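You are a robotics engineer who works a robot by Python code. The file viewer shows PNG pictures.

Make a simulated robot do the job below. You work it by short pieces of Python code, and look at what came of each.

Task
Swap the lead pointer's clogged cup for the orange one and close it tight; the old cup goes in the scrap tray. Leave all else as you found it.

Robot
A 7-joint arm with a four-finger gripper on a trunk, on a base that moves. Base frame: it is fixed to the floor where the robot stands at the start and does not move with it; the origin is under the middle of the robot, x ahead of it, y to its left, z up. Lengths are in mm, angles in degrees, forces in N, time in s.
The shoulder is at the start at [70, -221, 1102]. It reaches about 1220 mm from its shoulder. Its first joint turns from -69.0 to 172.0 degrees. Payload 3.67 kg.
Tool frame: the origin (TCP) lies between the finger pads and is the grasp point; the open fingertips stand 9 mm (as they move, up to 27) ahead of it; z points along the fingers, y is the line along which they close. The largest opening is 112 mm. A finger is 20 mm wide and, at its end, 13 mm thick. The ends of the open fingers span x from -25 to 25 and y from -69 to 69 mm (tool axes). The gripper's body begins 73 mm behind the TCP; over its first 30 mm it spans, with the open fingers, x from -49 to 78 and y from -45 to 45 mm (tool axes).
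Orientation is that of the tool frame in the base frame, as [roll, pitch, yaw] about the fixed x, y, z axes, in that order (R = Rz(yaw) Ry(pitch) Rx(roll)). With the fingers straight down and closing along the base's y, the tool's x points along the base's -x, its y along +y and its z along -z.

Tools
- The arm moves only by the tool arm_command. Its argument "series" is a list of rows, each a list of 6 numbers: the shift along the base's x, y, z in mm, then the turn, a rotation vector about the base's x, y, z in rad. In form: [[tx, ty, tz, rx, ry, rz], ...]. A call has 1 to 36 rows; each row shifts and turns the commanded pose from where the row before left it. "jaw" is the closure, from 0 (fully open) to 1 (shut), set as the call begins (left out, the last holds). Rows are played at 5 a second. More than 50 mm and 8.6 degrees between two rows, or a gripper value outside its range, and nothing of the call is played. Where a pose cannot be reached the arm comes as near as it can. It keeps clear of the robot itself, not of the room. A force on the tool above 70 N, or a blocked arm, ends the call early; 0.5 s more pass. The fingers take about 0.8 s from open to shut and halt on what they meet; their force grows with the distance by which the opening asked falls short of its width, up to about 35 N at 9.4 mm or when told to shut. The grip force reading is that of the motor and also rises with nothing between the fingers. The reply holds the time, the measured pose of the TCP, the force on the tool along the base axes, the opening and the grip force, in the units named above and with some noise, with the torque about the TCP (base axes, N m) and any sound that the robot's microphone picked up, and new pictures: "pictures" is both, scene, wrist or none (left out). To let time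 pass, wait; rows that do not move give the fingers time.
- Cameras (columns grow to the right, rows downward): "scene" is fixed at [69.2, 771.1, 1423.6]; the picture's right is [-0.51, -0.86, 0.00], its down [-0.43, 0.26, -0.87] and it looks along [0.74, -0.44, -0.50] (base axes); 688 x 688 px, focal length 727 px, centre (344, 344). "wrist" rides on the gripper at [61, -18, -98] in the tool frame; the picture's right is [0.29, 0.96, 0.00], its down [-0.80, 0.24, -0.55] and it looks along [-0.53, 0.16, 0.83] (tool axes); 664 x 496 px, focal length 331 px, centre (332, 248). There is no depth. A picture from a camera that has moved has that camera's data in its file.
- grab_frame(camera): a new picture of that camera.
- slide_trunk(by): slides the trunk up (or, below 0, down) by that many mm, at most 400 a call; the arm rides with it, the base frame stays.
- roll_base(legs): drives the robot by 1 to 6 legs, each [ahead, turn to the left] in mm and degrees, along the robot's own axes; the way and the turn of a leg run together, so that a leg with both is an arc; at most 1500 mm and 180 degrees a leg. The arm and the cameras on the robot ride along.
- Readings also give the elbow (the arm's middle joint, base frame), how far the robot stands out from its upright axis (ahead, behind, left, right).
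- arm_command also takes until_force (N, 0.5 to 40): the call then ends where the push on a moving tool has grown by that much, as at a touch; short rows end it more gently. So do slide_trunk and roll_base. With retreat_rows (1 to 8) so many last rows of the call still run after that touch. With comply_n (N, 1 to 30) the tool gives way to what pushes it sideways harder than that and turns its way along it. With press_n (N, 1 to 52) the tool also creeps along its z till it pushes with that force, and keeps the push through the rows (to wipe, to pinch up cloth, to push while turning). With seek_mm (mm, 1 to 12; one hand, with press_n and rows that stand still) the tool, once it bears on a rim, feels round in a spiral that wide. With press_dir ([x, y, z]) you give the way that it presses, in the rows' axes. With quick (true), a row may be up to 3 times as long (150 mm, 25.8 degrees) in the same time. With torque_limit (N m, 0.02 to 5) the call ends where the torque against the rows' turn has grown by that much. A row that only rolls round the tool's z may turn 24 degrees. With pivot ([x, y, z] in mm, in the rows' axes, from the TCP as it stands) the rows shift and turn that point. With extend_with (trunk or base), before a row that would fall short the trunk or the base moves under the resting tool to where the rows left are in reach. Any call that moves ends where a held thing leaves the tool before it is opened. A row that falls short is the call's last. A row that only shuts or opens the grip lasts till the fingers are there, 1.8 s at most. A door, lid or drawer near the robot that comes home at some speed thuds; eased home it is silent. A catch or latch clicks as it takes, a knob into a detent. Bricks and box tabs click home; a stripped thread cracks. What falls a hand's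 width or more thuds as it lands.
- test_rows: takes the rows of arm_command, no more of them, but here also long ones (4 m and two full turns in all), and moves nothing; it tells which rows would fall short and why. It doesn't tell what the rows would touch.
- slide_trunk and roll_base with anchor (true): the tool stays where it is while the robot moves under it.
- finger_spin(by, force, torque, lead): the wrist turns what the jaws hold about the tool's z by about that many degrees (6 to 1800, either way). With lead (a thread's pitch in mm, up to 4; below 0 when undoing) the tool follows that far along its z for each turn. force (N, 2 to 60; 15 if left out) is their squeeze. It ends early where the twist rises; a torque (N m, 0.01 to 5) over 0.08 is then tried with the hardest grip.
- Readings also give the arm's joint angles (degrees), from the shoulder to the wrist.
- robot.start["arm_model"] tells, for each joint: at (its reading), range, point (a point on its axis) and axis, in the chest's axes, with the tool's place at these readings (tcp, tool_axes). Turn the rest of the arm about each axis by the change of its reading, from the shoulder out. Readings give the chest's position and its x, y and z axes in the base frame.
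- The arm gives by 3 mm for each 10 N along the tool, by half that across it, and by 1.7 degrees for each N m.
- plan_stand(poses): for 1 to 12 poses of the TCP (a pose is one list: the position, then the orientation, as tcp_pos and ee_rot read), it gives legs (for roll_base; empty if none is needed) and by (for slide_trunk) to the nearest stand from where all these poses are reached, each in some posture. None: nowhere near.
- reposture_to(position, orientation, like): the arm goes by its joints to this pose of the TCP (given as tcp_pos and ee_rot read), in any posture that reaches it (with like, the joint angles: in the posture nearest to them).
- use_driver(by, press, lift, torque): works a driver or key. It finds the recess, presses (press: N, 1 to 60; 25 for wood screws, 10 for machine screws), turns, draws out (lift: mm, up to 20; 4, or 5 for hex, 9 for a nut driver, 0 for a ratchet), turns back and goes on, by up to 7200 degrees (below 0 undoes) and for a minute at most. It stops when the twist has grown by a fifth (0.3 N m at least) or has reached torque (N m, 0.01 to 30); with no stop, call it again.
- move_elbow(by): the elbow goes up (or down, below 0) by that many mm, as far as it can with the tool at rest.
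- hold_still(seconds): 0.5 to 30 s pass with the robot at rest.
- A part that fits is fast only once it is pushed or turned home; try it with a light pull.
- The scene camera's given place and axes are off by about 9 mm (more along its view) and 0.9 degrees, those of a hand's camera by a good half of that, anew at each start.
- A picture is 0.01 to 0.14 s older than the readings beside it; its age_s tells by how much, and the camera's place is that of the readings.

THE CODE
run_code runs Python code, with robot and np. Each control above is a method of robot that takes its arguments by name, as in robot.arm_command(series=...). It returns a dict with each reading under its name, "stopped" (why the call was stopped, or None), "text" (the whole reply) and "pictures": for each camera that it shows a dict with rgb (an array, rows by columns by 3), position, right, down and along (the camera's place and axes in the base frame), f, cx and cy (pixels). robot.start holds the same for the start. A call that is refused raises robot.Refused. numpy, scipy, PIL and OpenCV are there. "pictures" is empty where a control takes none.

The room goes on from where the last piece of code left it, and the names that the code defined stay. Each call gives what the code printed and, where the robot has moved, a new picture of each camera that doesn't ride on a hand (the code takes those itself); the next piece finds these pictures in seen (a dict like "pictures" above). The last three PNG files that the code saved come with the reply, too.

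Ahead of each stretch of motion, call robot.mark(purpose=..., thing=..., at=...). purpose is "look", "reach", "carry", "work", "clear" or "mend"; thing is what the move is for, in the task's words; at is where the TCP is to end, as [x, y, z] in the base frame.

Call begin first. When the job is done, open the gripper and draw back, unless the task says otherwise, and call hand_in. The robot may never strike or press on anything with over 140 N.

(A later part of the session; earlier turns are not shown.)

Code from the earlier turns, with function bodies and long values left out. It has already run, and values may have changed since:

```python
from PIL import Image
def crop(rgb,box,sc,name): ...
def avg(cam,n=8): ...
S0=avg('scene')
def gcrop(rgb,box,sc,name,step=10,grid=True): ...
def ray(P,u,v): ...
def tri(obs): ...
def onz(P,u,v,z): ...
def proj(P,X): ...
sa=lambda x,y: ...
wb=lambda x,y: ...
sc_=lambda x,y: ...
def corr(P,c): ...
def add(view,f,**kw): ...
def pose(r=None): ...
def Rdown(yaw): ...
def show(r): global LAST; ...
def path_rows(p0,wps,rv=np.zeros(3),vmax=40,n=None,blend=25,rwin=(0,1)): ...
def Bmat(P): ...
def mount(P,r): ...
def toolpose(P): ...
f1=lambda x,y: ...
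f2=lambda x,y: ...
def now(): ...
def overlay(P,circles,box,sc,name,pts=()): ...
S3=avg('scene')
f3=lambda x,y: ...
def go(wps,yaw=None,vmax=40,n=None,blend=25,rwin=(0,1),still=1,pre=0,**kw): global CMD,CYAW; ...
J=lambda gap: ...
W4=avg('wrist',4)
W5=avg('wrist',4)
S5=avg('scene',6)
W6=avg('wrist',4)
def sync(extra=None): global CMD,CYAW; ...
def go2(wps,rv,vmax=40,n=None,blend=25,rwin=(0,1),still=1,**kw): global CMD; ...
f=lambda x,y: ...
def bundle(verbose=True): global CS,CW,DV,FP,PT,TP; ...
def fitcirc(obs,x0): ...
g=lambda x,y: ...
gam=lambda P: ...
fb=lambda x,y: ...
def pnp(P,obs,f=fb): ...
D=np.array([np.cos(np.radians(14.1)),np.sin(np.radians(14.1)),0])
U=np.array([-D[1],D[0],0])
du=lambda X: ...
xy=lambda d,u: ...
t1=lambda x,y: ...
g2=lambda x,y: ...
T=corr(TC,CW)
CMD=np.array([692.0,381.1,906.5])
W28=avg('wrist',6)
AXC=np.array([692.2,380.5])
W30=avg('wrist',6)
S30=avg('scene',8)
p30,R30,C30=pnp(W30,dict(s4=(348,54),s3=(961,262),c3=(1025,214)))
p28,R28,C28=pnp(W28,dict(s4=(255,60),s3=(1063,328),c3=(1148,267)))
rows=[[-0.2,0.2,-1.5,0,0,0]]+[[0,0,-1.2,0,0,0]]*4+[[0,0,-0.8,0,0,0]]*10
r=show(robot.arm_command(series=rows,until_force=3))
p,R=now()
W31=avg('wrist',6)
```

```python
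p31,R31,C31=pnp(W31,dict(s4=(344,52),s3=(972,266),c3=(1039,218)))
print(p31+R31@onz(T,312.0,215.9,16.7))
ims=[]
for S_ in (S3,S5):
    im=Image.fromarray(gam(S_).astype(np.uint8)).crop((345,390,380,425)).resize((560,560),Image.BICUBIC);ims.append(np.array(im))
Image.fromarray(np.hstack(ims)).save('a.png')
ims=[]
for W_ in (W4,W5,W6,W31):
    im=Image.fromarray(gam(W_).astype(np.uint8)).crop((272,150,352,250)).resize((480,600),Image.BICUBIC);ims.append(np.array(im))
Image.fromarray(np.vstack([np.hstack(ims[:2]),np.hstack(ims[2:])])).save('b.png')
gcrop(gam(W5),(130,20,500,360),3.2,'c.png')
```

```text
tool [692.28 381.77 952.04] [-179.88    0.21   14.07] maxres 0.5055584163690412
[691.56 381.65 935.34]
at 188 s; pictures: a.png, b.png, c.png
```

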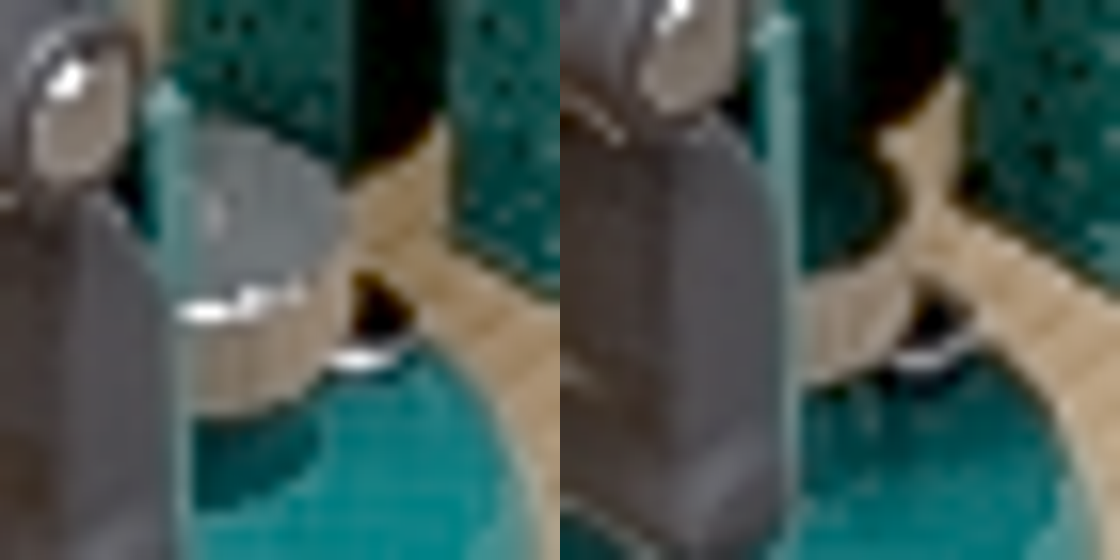

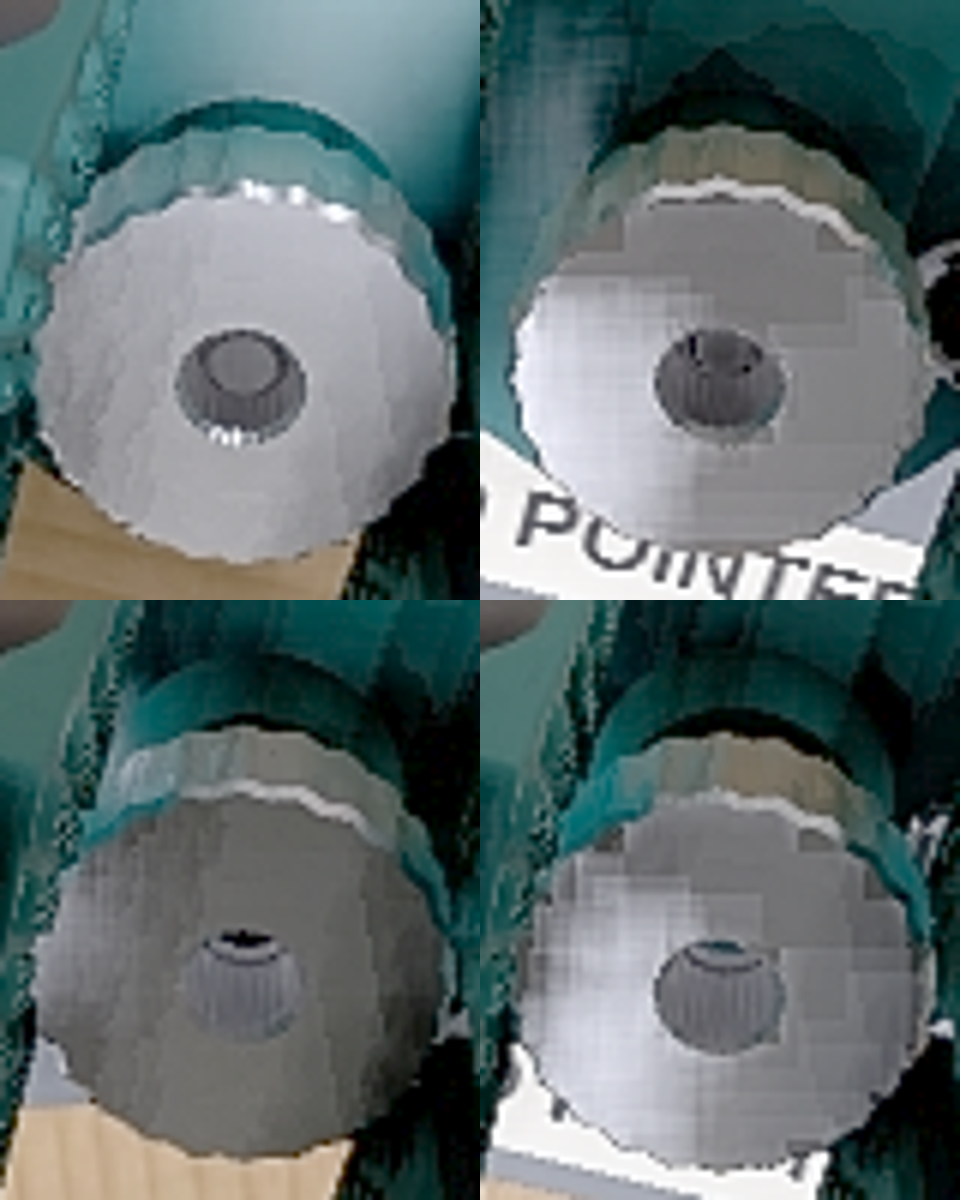

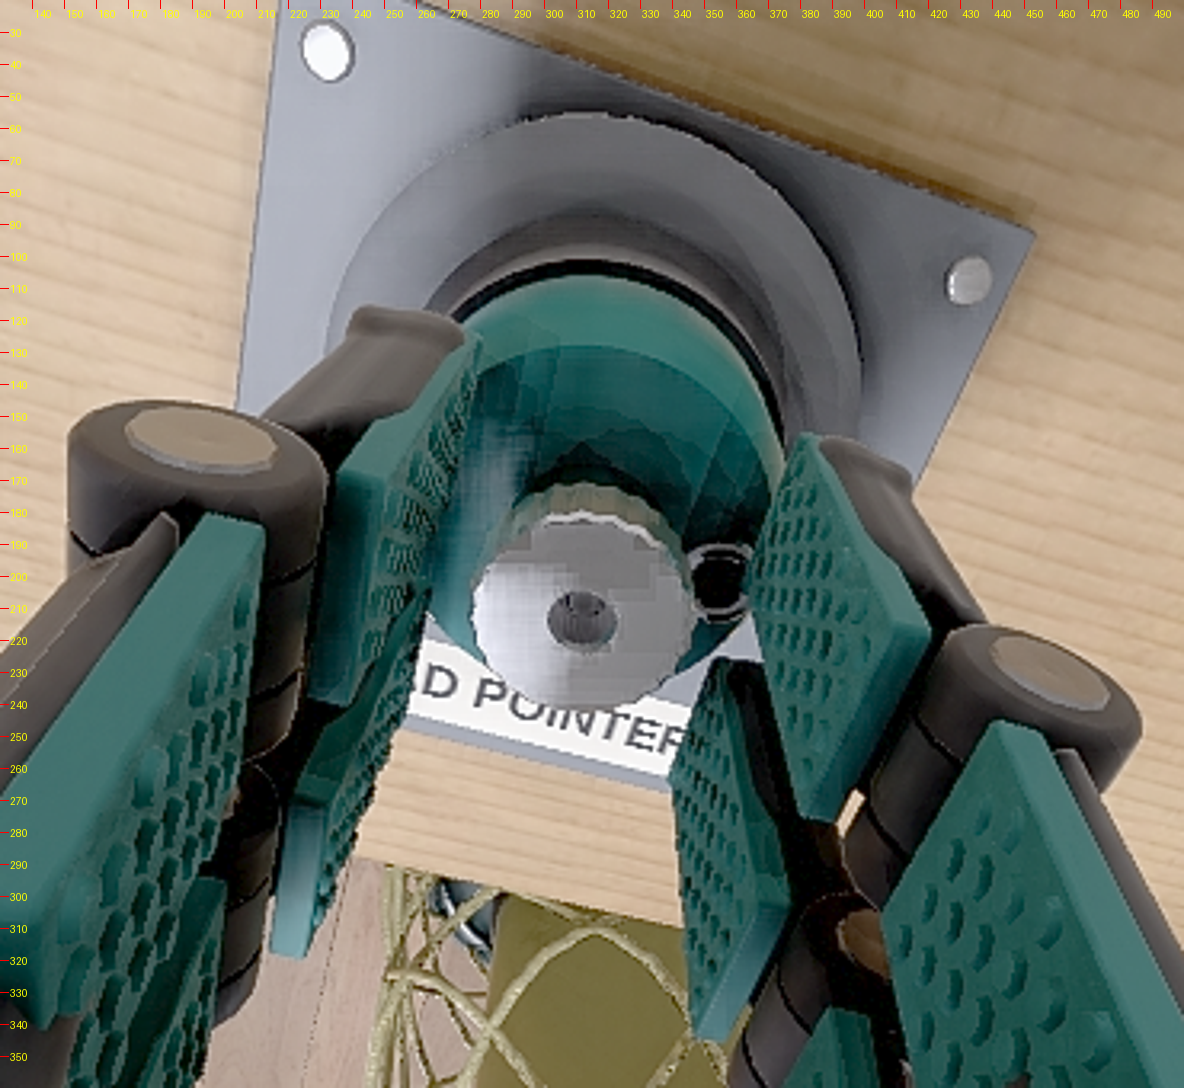

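```python
robot.mark(purpose='work',thing="lead pointer's nut",at=[692,381.4,948])
r=show(robot.arm_command(series=[[0]*6]*3,press_n=6,seek_mm=1.5))
p,R=now();print(p,R.as_euler('xyz',degrees=True),r['stopped'])
W32=avg('wrist',6);S32=avg('scene',8)
gcrop(gam(W32),(130,20,500,360),3.2,'a.png')
gcrop(gam(W32),(265,160,360,255),10,'c.png')
```

```text
clock: 199.3 | tcp_pos: [692.4, 382.2, 946.3] | ee_rot: [-179.6, -0.2, 13.0] | wrist_force: [-1.1, 0.1, 0.3] | mean force: [0.33, -0.75, 5.21] | ft_torque: [0.0, -0.04, -0.02] | finger_gap: 23.6 | grip_force: 18.4 | joint angles: [136.8, 7.7, 48.3, 115.0, -49.6, -49.0, -93.8] | joints allow a turn about the tool's z of: [130.0, -90.0] | the tool went since the first touch: [-0.1, -0.2, -0.2] | stopped in row 3: it sank and bears again, or is held from two sides; the commanded pose is now the measured one
[690.53 381.26 946.82] [-179.6    -0.06   12.95] stopped in row 3: it sank and bears again, or is held from two sides; the commanded pose is now the measured one
at 199 s; pictures: scene, a.png, c.png
```

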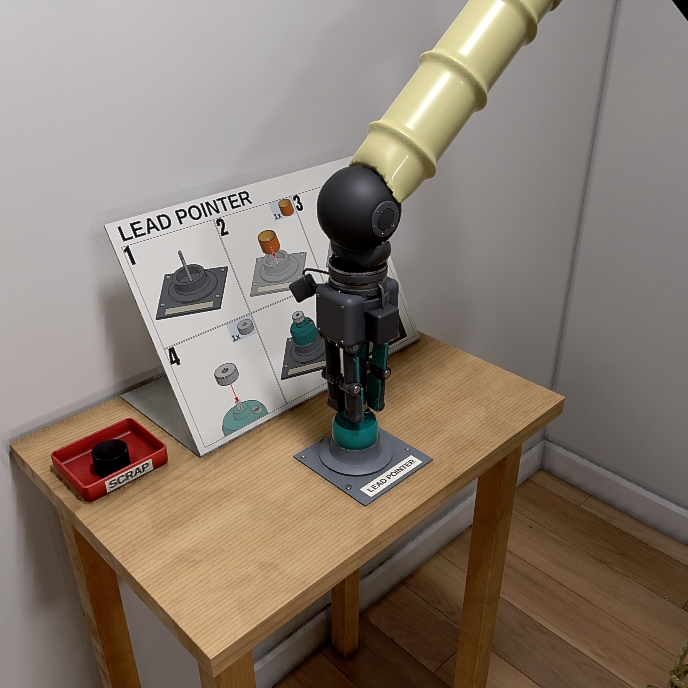

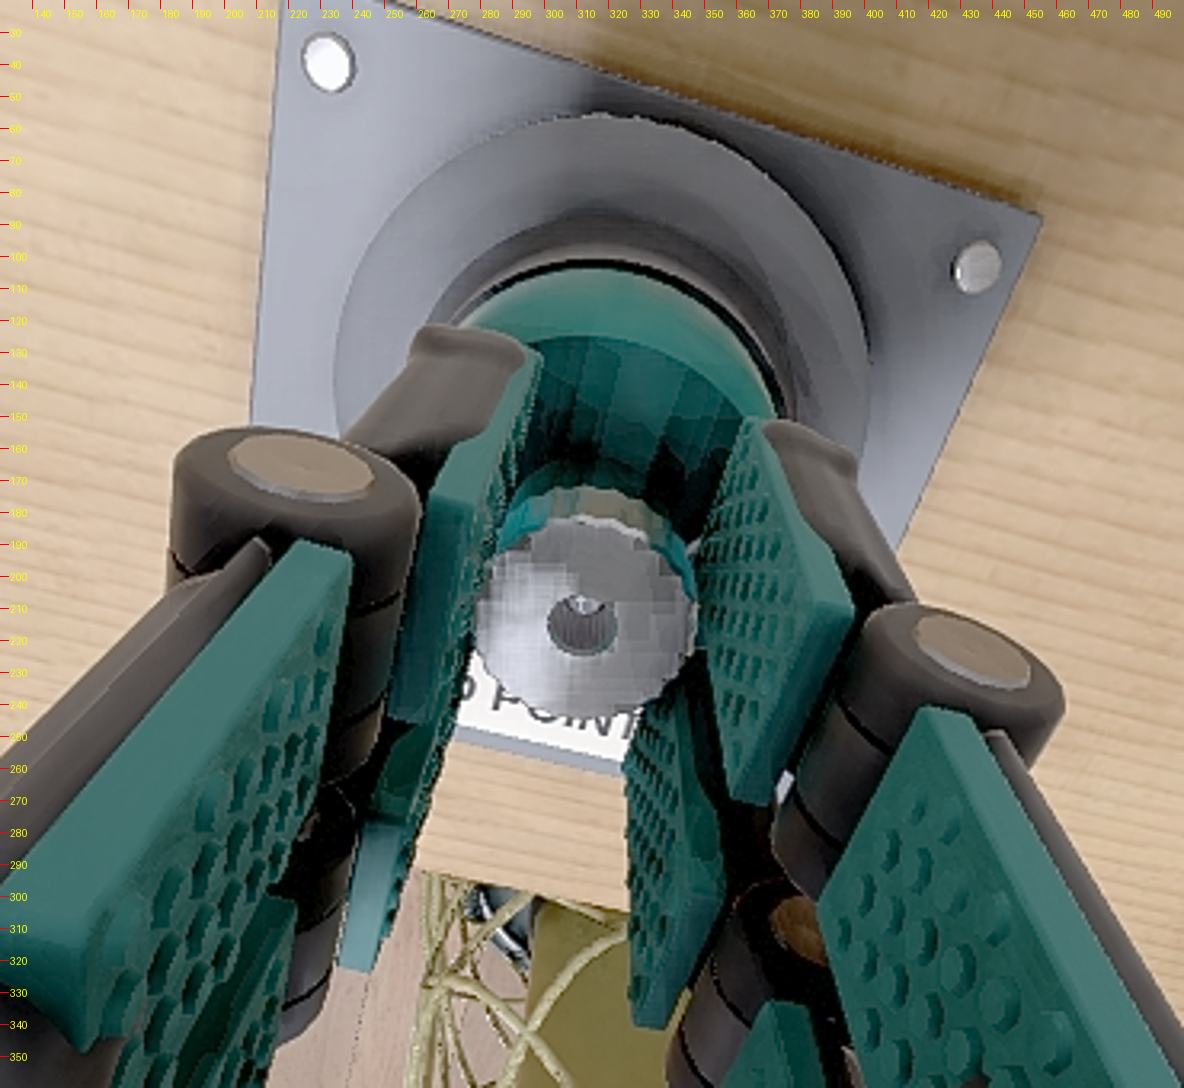

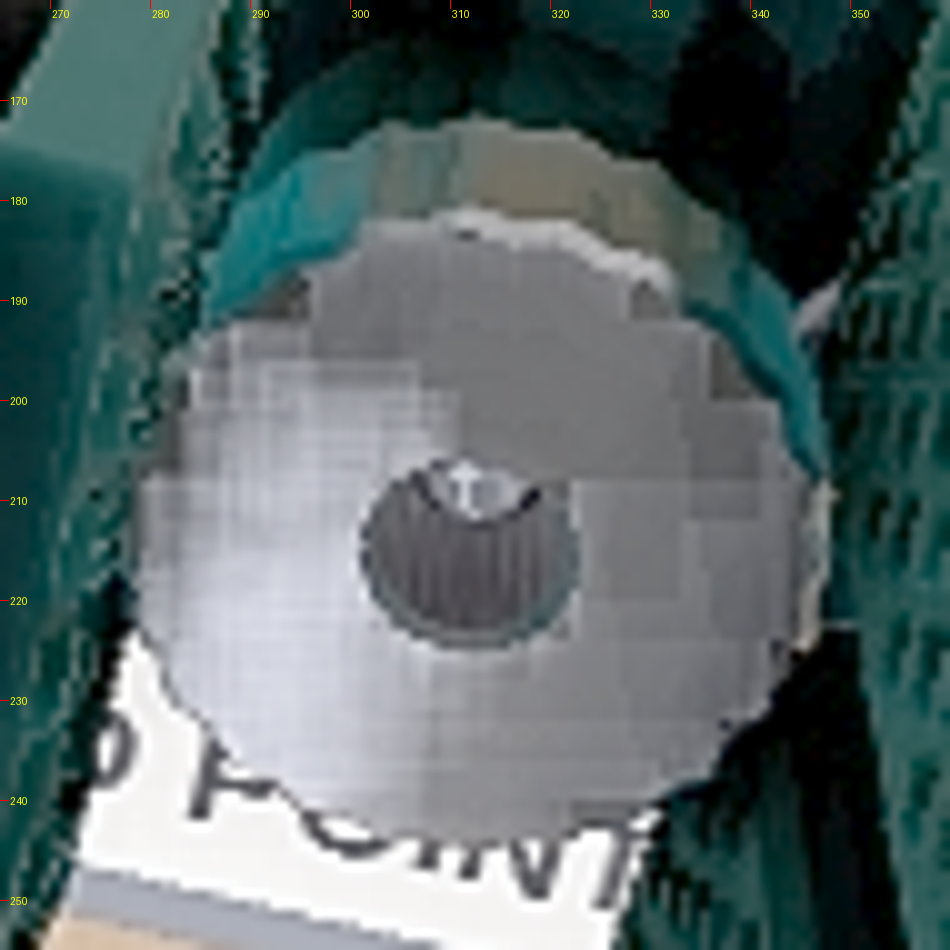

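```python
robot.mark(purpose='work',thing="lead pointer's nut",at=[692,381.4,943])
r=show(robot.finger_spin(by=1800,force=15,lead=1.0))
p,R=now();print(p,R.as_euler('xyz',degrees=True),r['stopped'])
W33=avg('wrist',6);S33=avg('scene',8)
gcrop(gam(W33),(130,20,500,360),3.2,'a.png')
gcrop(gam(W33),(265,160,360,255),10,'c.png')
gcrop(gam(S33),(315,360,400,460),10,'b.png')
```

```text
clock: 267.4 | tcp_pos: [692.9, 380.4, 941.2] | ee_rot: [-179.6, 0.3, -99.0] | wrist_force: [-0.1, 0.6, 0.3] | mean force: [-0.1, 0.12, -0.59] | ft_torque: [0.03, 0.0, -0.01] | finger_gap: 34.9 | grip_force: 0.0 | joint angles: [148.4, -6.0, 35.1, 115.3, -22.9, -36.8, -3.5] | fingers rolled: 1190.0 | strokes: 8
[691.65 381.42 941.03] [-179.39    0.48  -99.  ] None
at 267 s; pictures: scene, a.png, c.png, b.png
```

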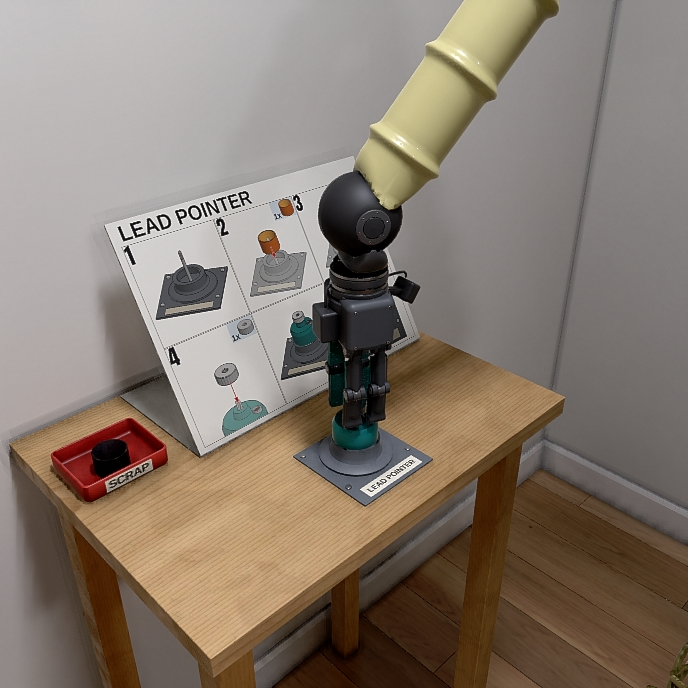

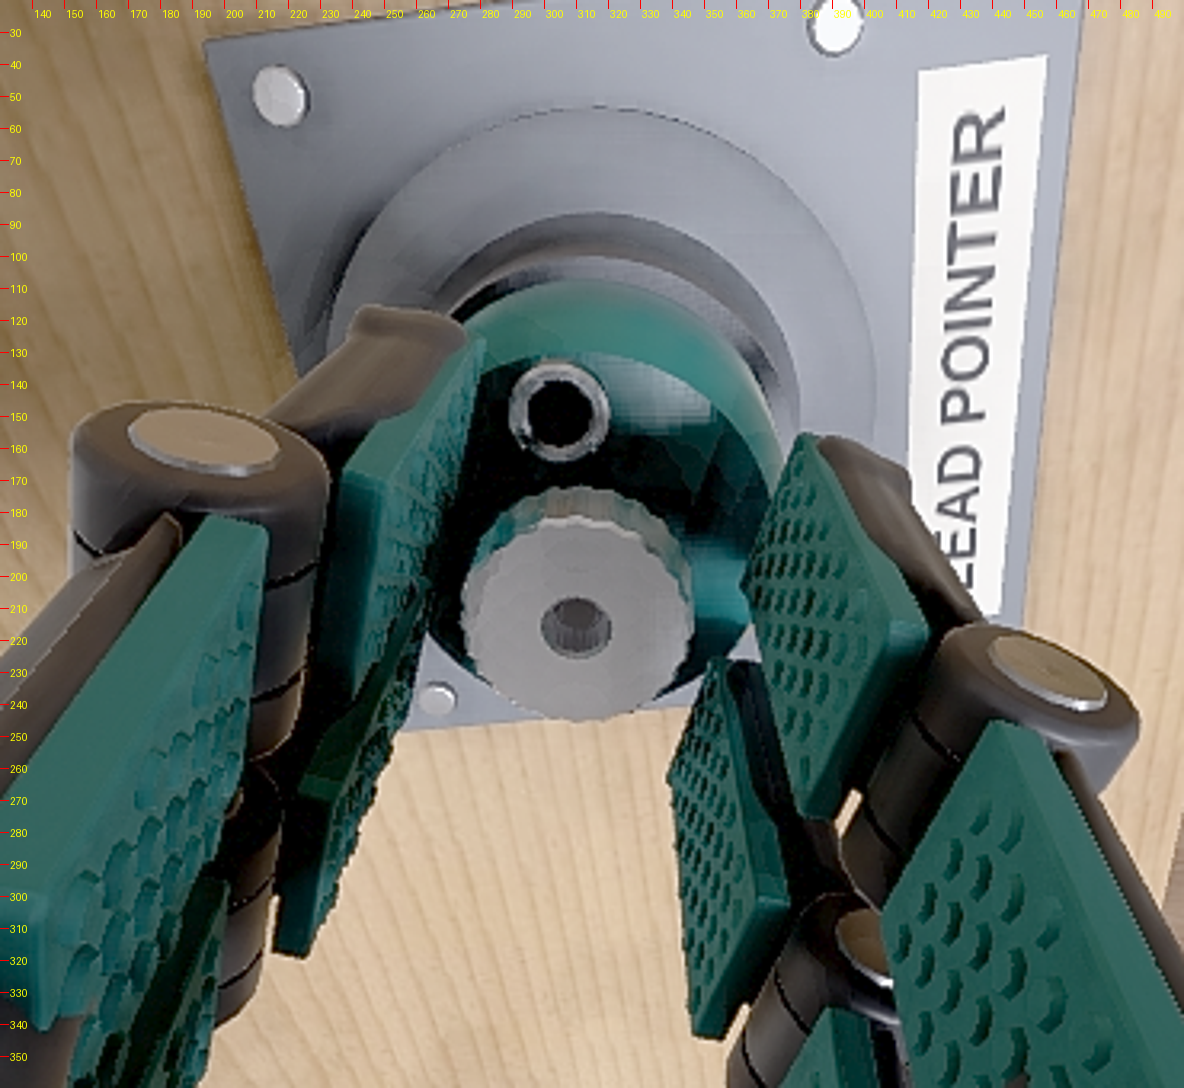

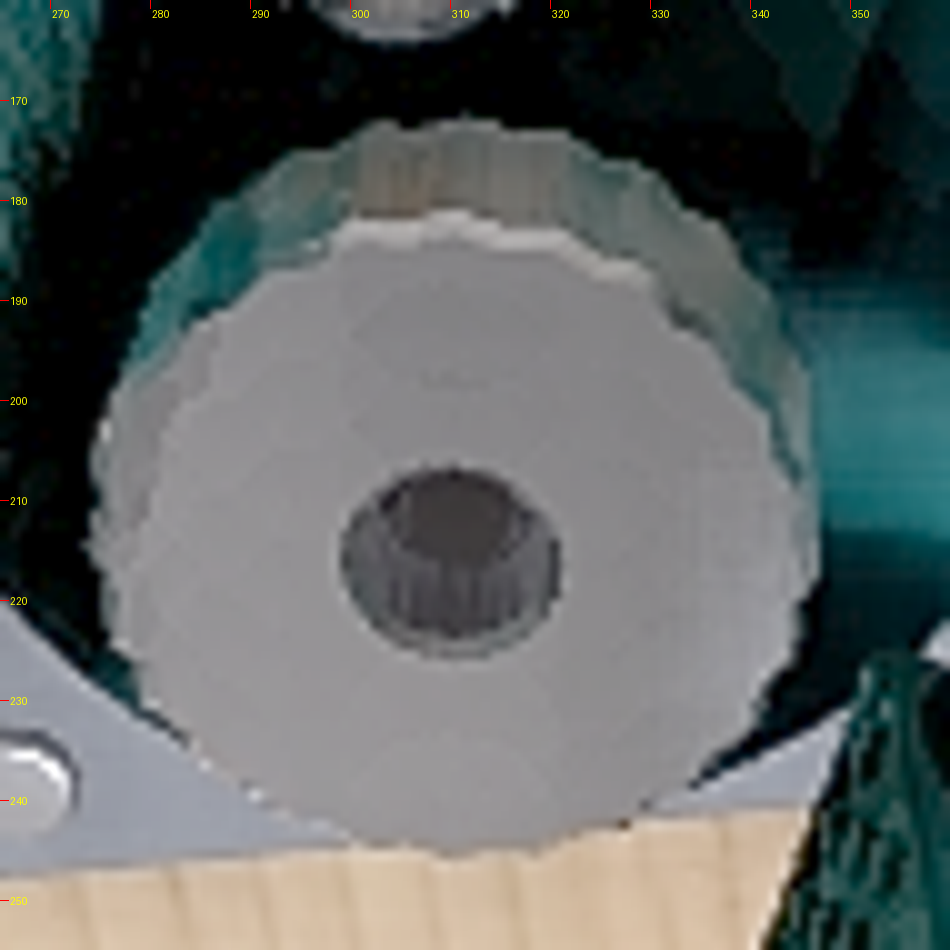

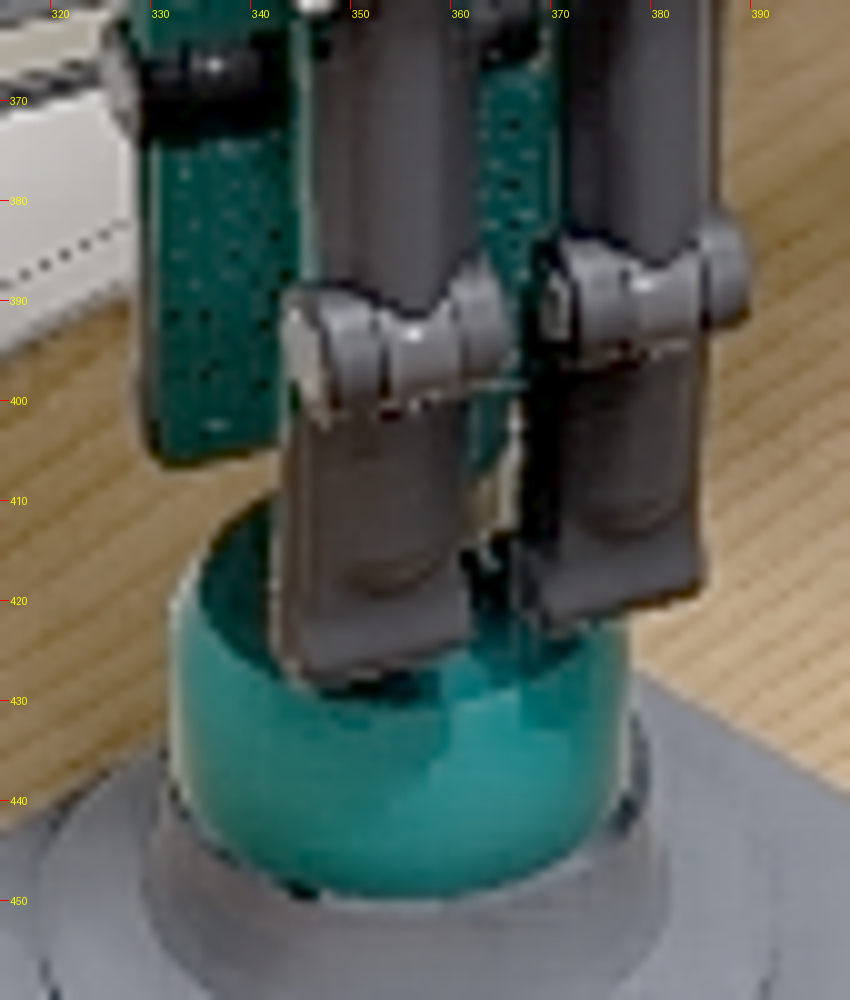

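```python
r=show(robot.finger_spin(by=720,force=15,torque=0.5,lead=1.0))
p,R=now();print(p,R.as_euler('xyz',degrees=True),r['stopped'])
W34=avg('wrist',6);S34=avg('scene',8)
gcrop(gam(W34),(130,20,500,360),3.2,'a.png')
gcrop(gam(W34),(265,160,360,255),10,'c.png')
gcrop(gam(S34),(315,360,400,460),10,'b.png')
```

```text
clock: 299.8 | tcp_pos: [691.5, 380.6, 940.2] | ee_rot: [-180.0, -0.8, 18.1] | wrist_force: [0.4, -0.2, -0.1] | mean force: [-0.21, 0.13, 0.1] | ft_torque: [-0.03, 0.02, 0.03] | finger_gap: 34.9 | grip_force: 0.0 | joint angles: [127.0, 14.3, 58.3, 115.3, -63.1, -59.0, -89.1] | fingers rolled: 285.0 | strokes: 4 | stopped: the twist at the wrist rose to the torque asked for
[691.34 382.61 940.06] [179.97  -0.8   18.08] the twist at the wrist rose to the torque asked for
at 300 s; pictures: scene, a.png, c.png, b.png
```

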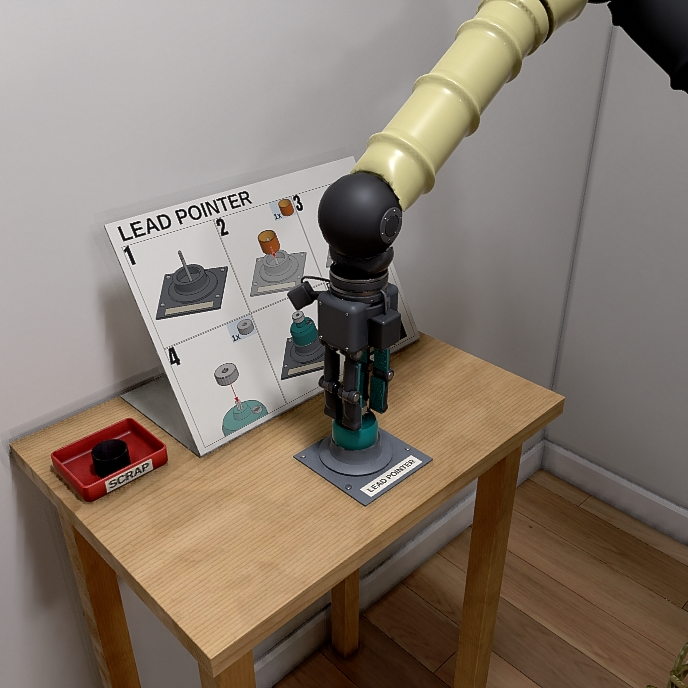

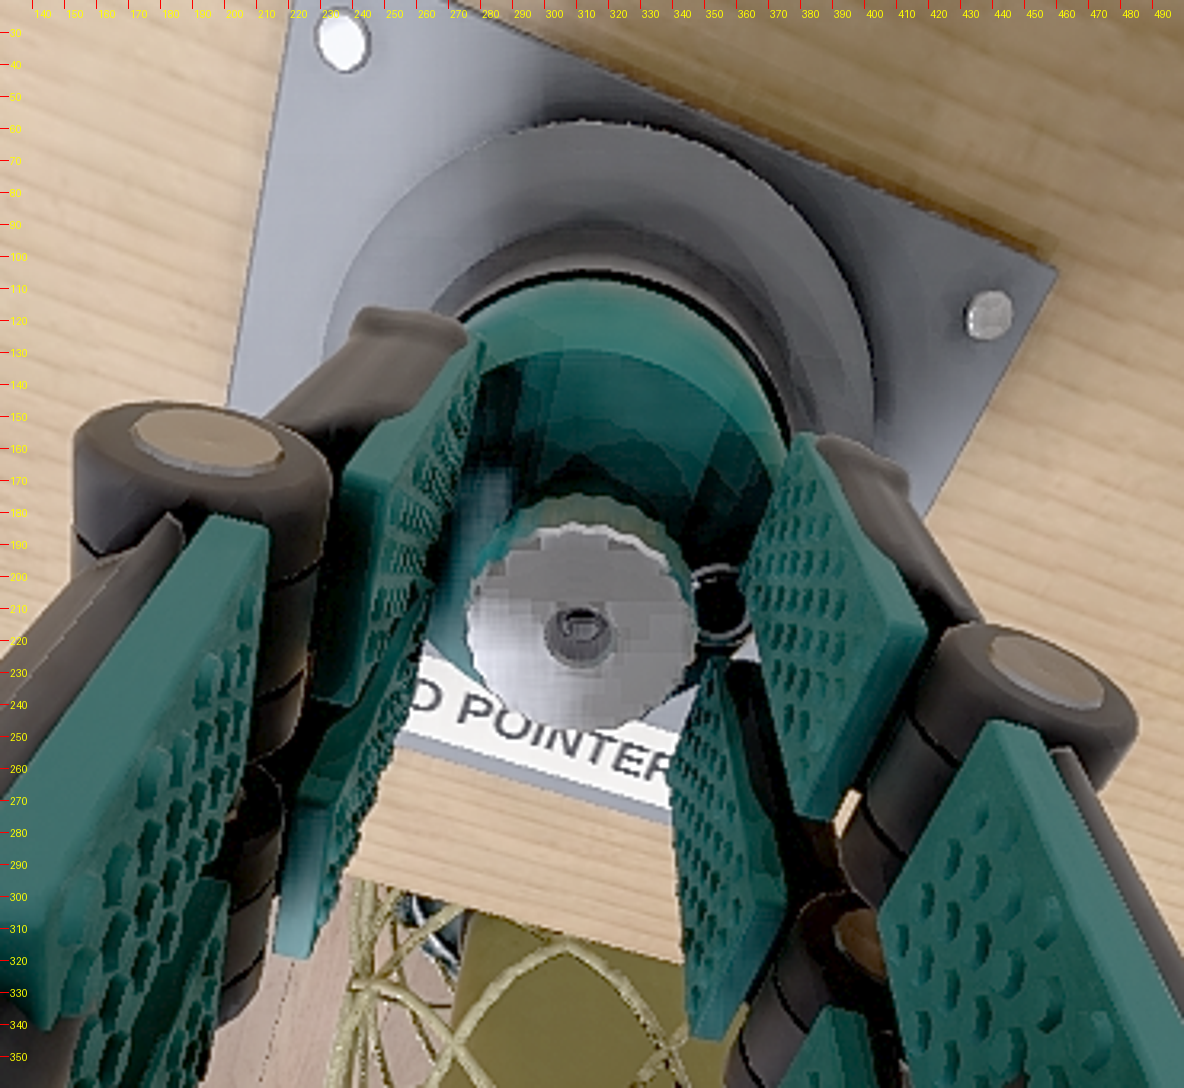

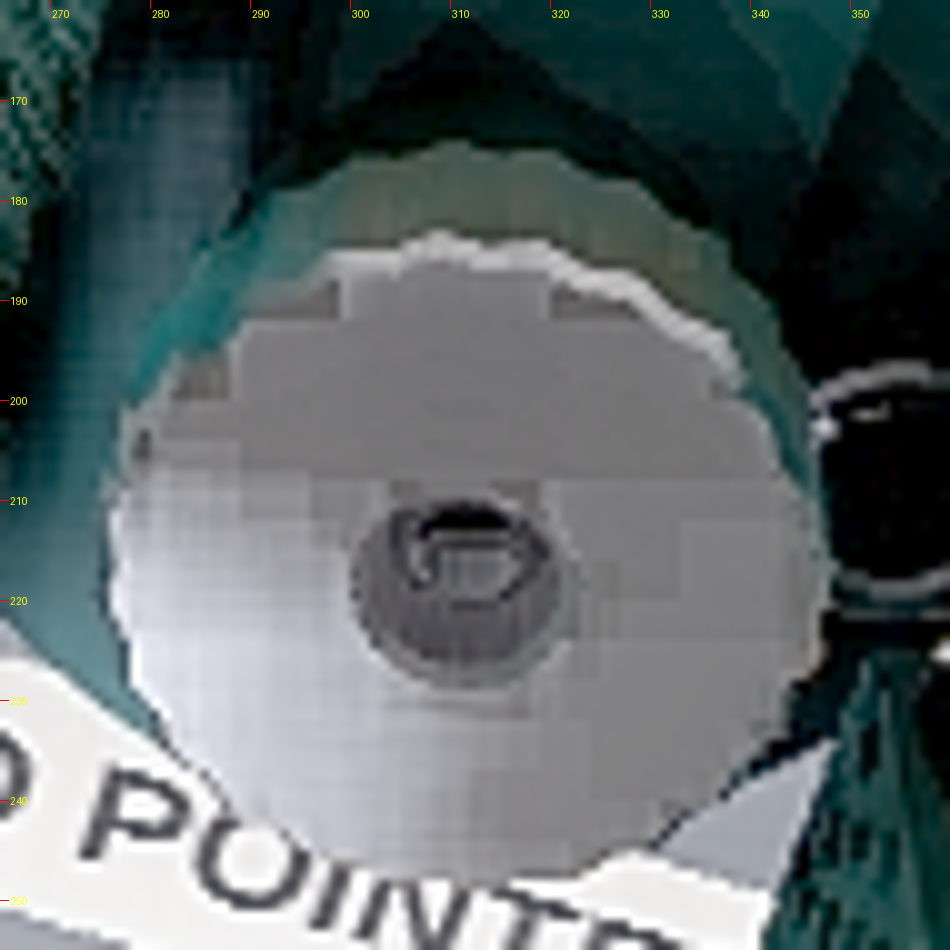

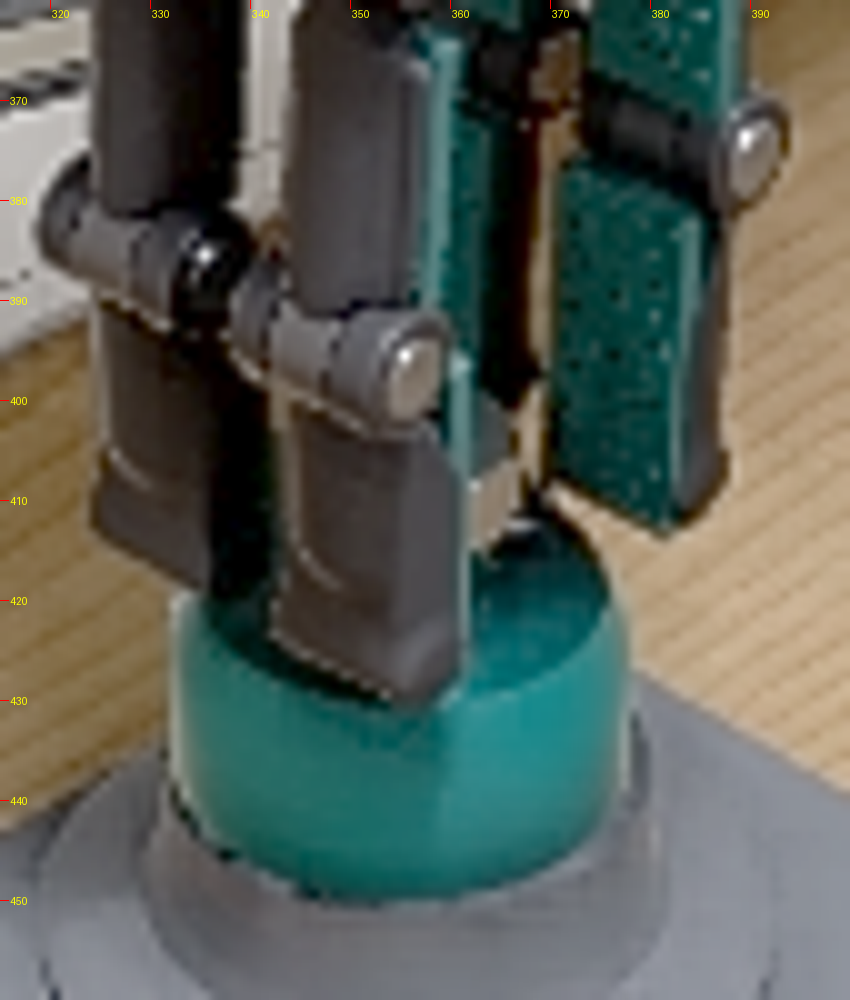

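```python
Rm=sync()
robot.mark(purpose='clear',thing="lead pointer's nut",at=[620,300,1090])
r=go2([[*CMD[:2],1030],[620,300,1090]],(Rdown(18)*Rm.inv()).as_rotvec(),vmax=32,blend=40,rwin=(0.2,1),jaw=0.0)
S35=avg('scene',8);W35=avg('wrist',4)
ims=[np.array(Image.fromarray(S_['rgb']).crop((315,385,400,480)).resize((595,665),Image.BICUBIC)) for S_ in (S0,S35)]
Image.fromarray(np.hstack(ims)).save('a.png')
ims=[np.array(Image.fromarray(S_['rgb']).crop((0,140,580,560)).resize((812,588),Image.BICUBIC)) for S_ in (S0,S35)]
Image.fromarray(np.vstack(ims)).save('b.png')
gcrop(W35['rgb'],(0,0,664,496),1.6,'c.png',grid=False)
```

```text
clock: 302.3 | tcp_pos: [621.6, 300.7, 1089.5] | ee_rot: [-179.9, -0.2, 18.1] | wrist_force: [0.3, 0.1, 0.4] | ft_torque: [0.03, 0.0, 0.01] | finger_gap: 112.3 | grip_force: 0.0 | joint angles: [139.5, 23.5, 67.4, 124.2, -50.6, -68.4, -88.9] | joints allow a turn about the tool's z of: [300.0, -100.0]
  cmd [ 620.  300. 1090.] cam-derived [ 620.8   300.79 1090.1 ] [-179.89   -0.16   18.07] stopped: None
at 302 s; pictures: scene, a.png, b.png, c.png
```

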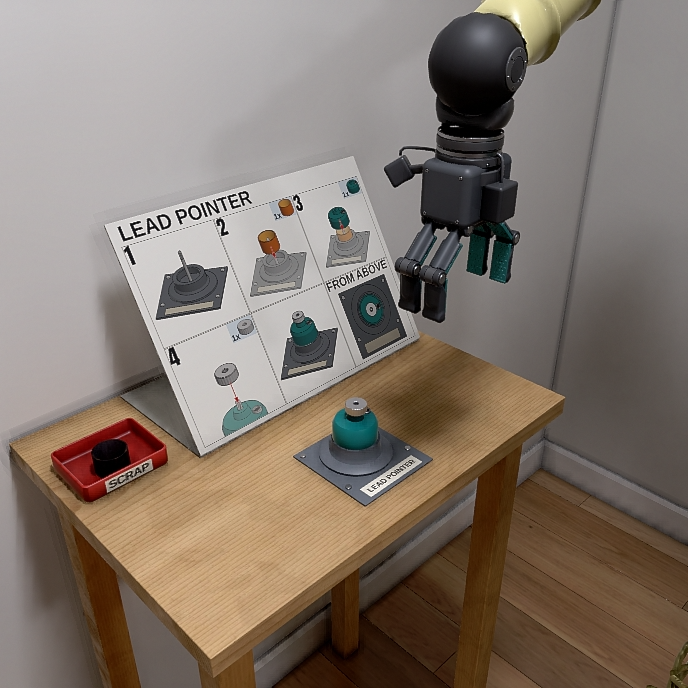

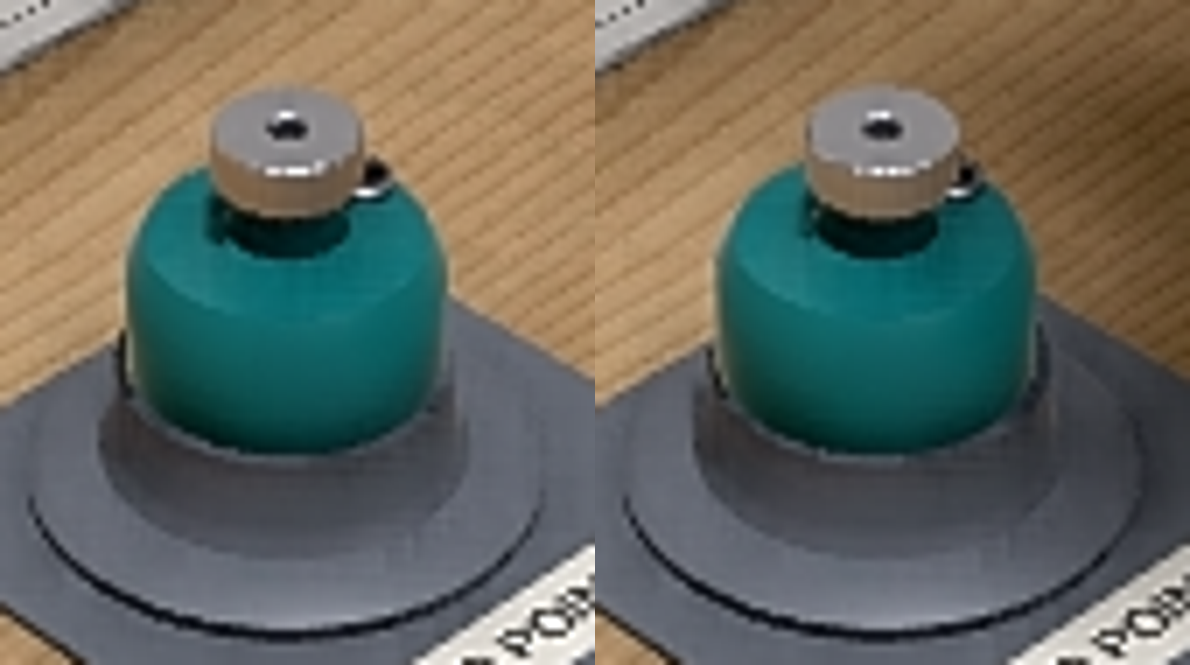

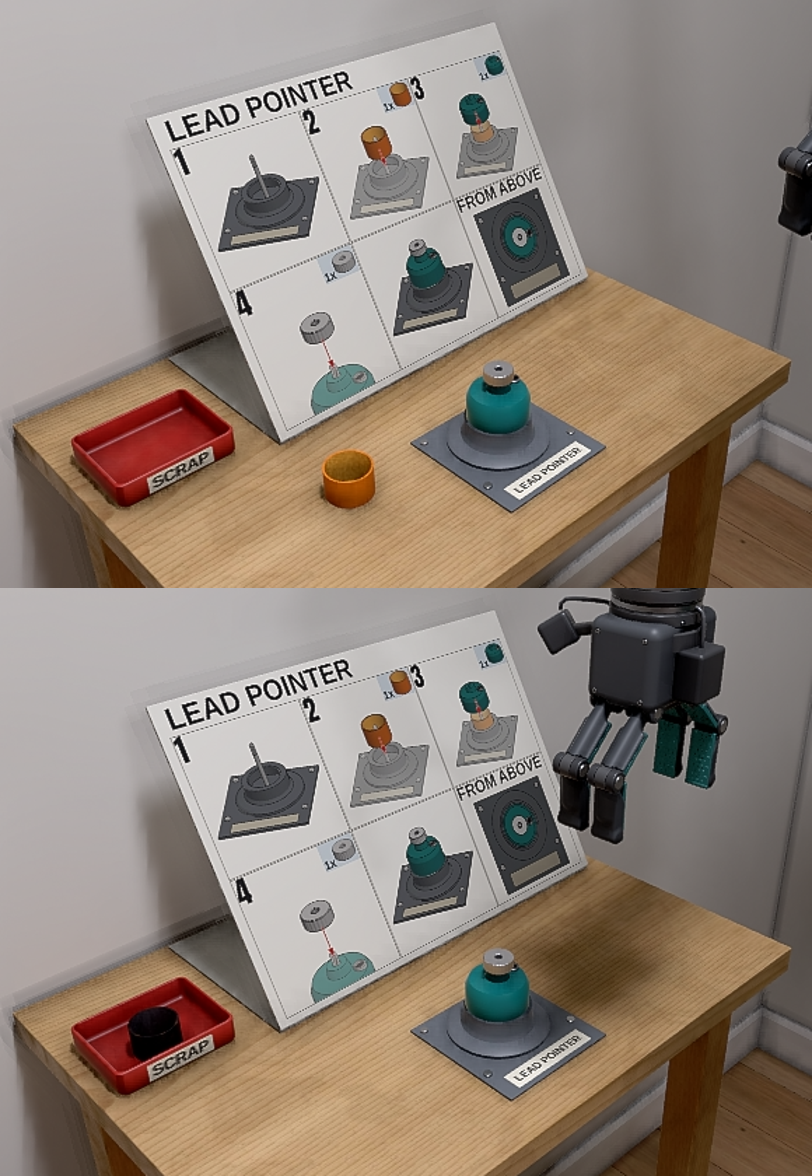

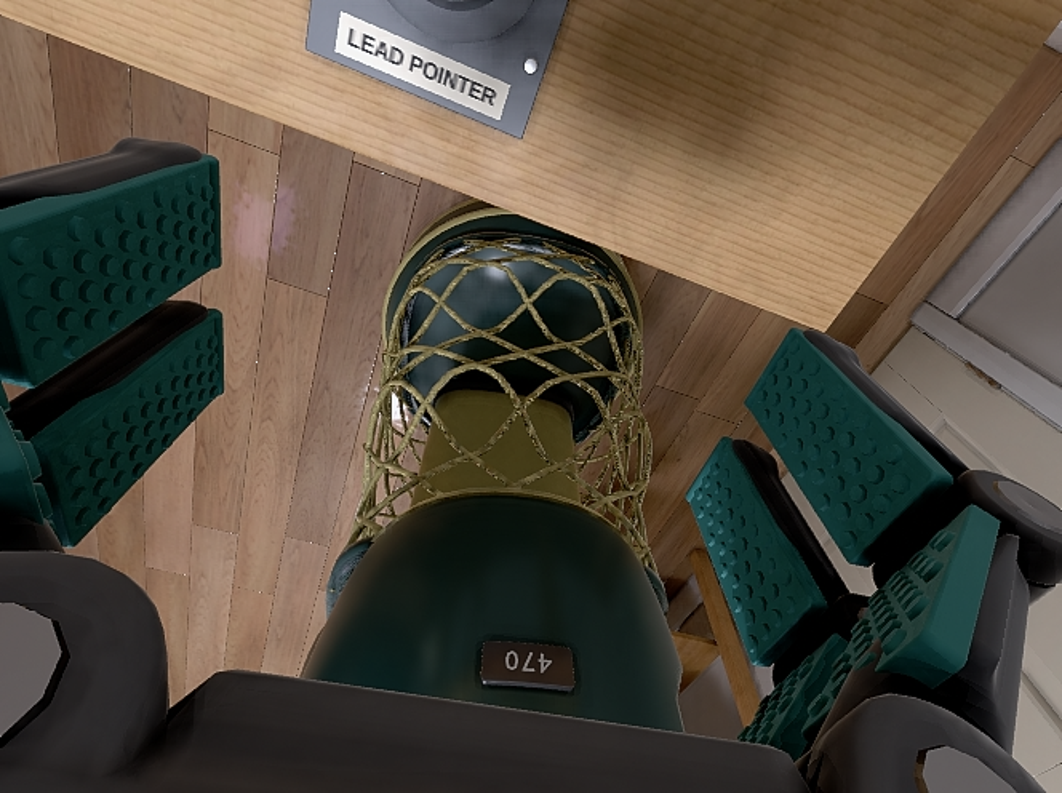

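Request:
hand_in()

```text
Handed in.
```

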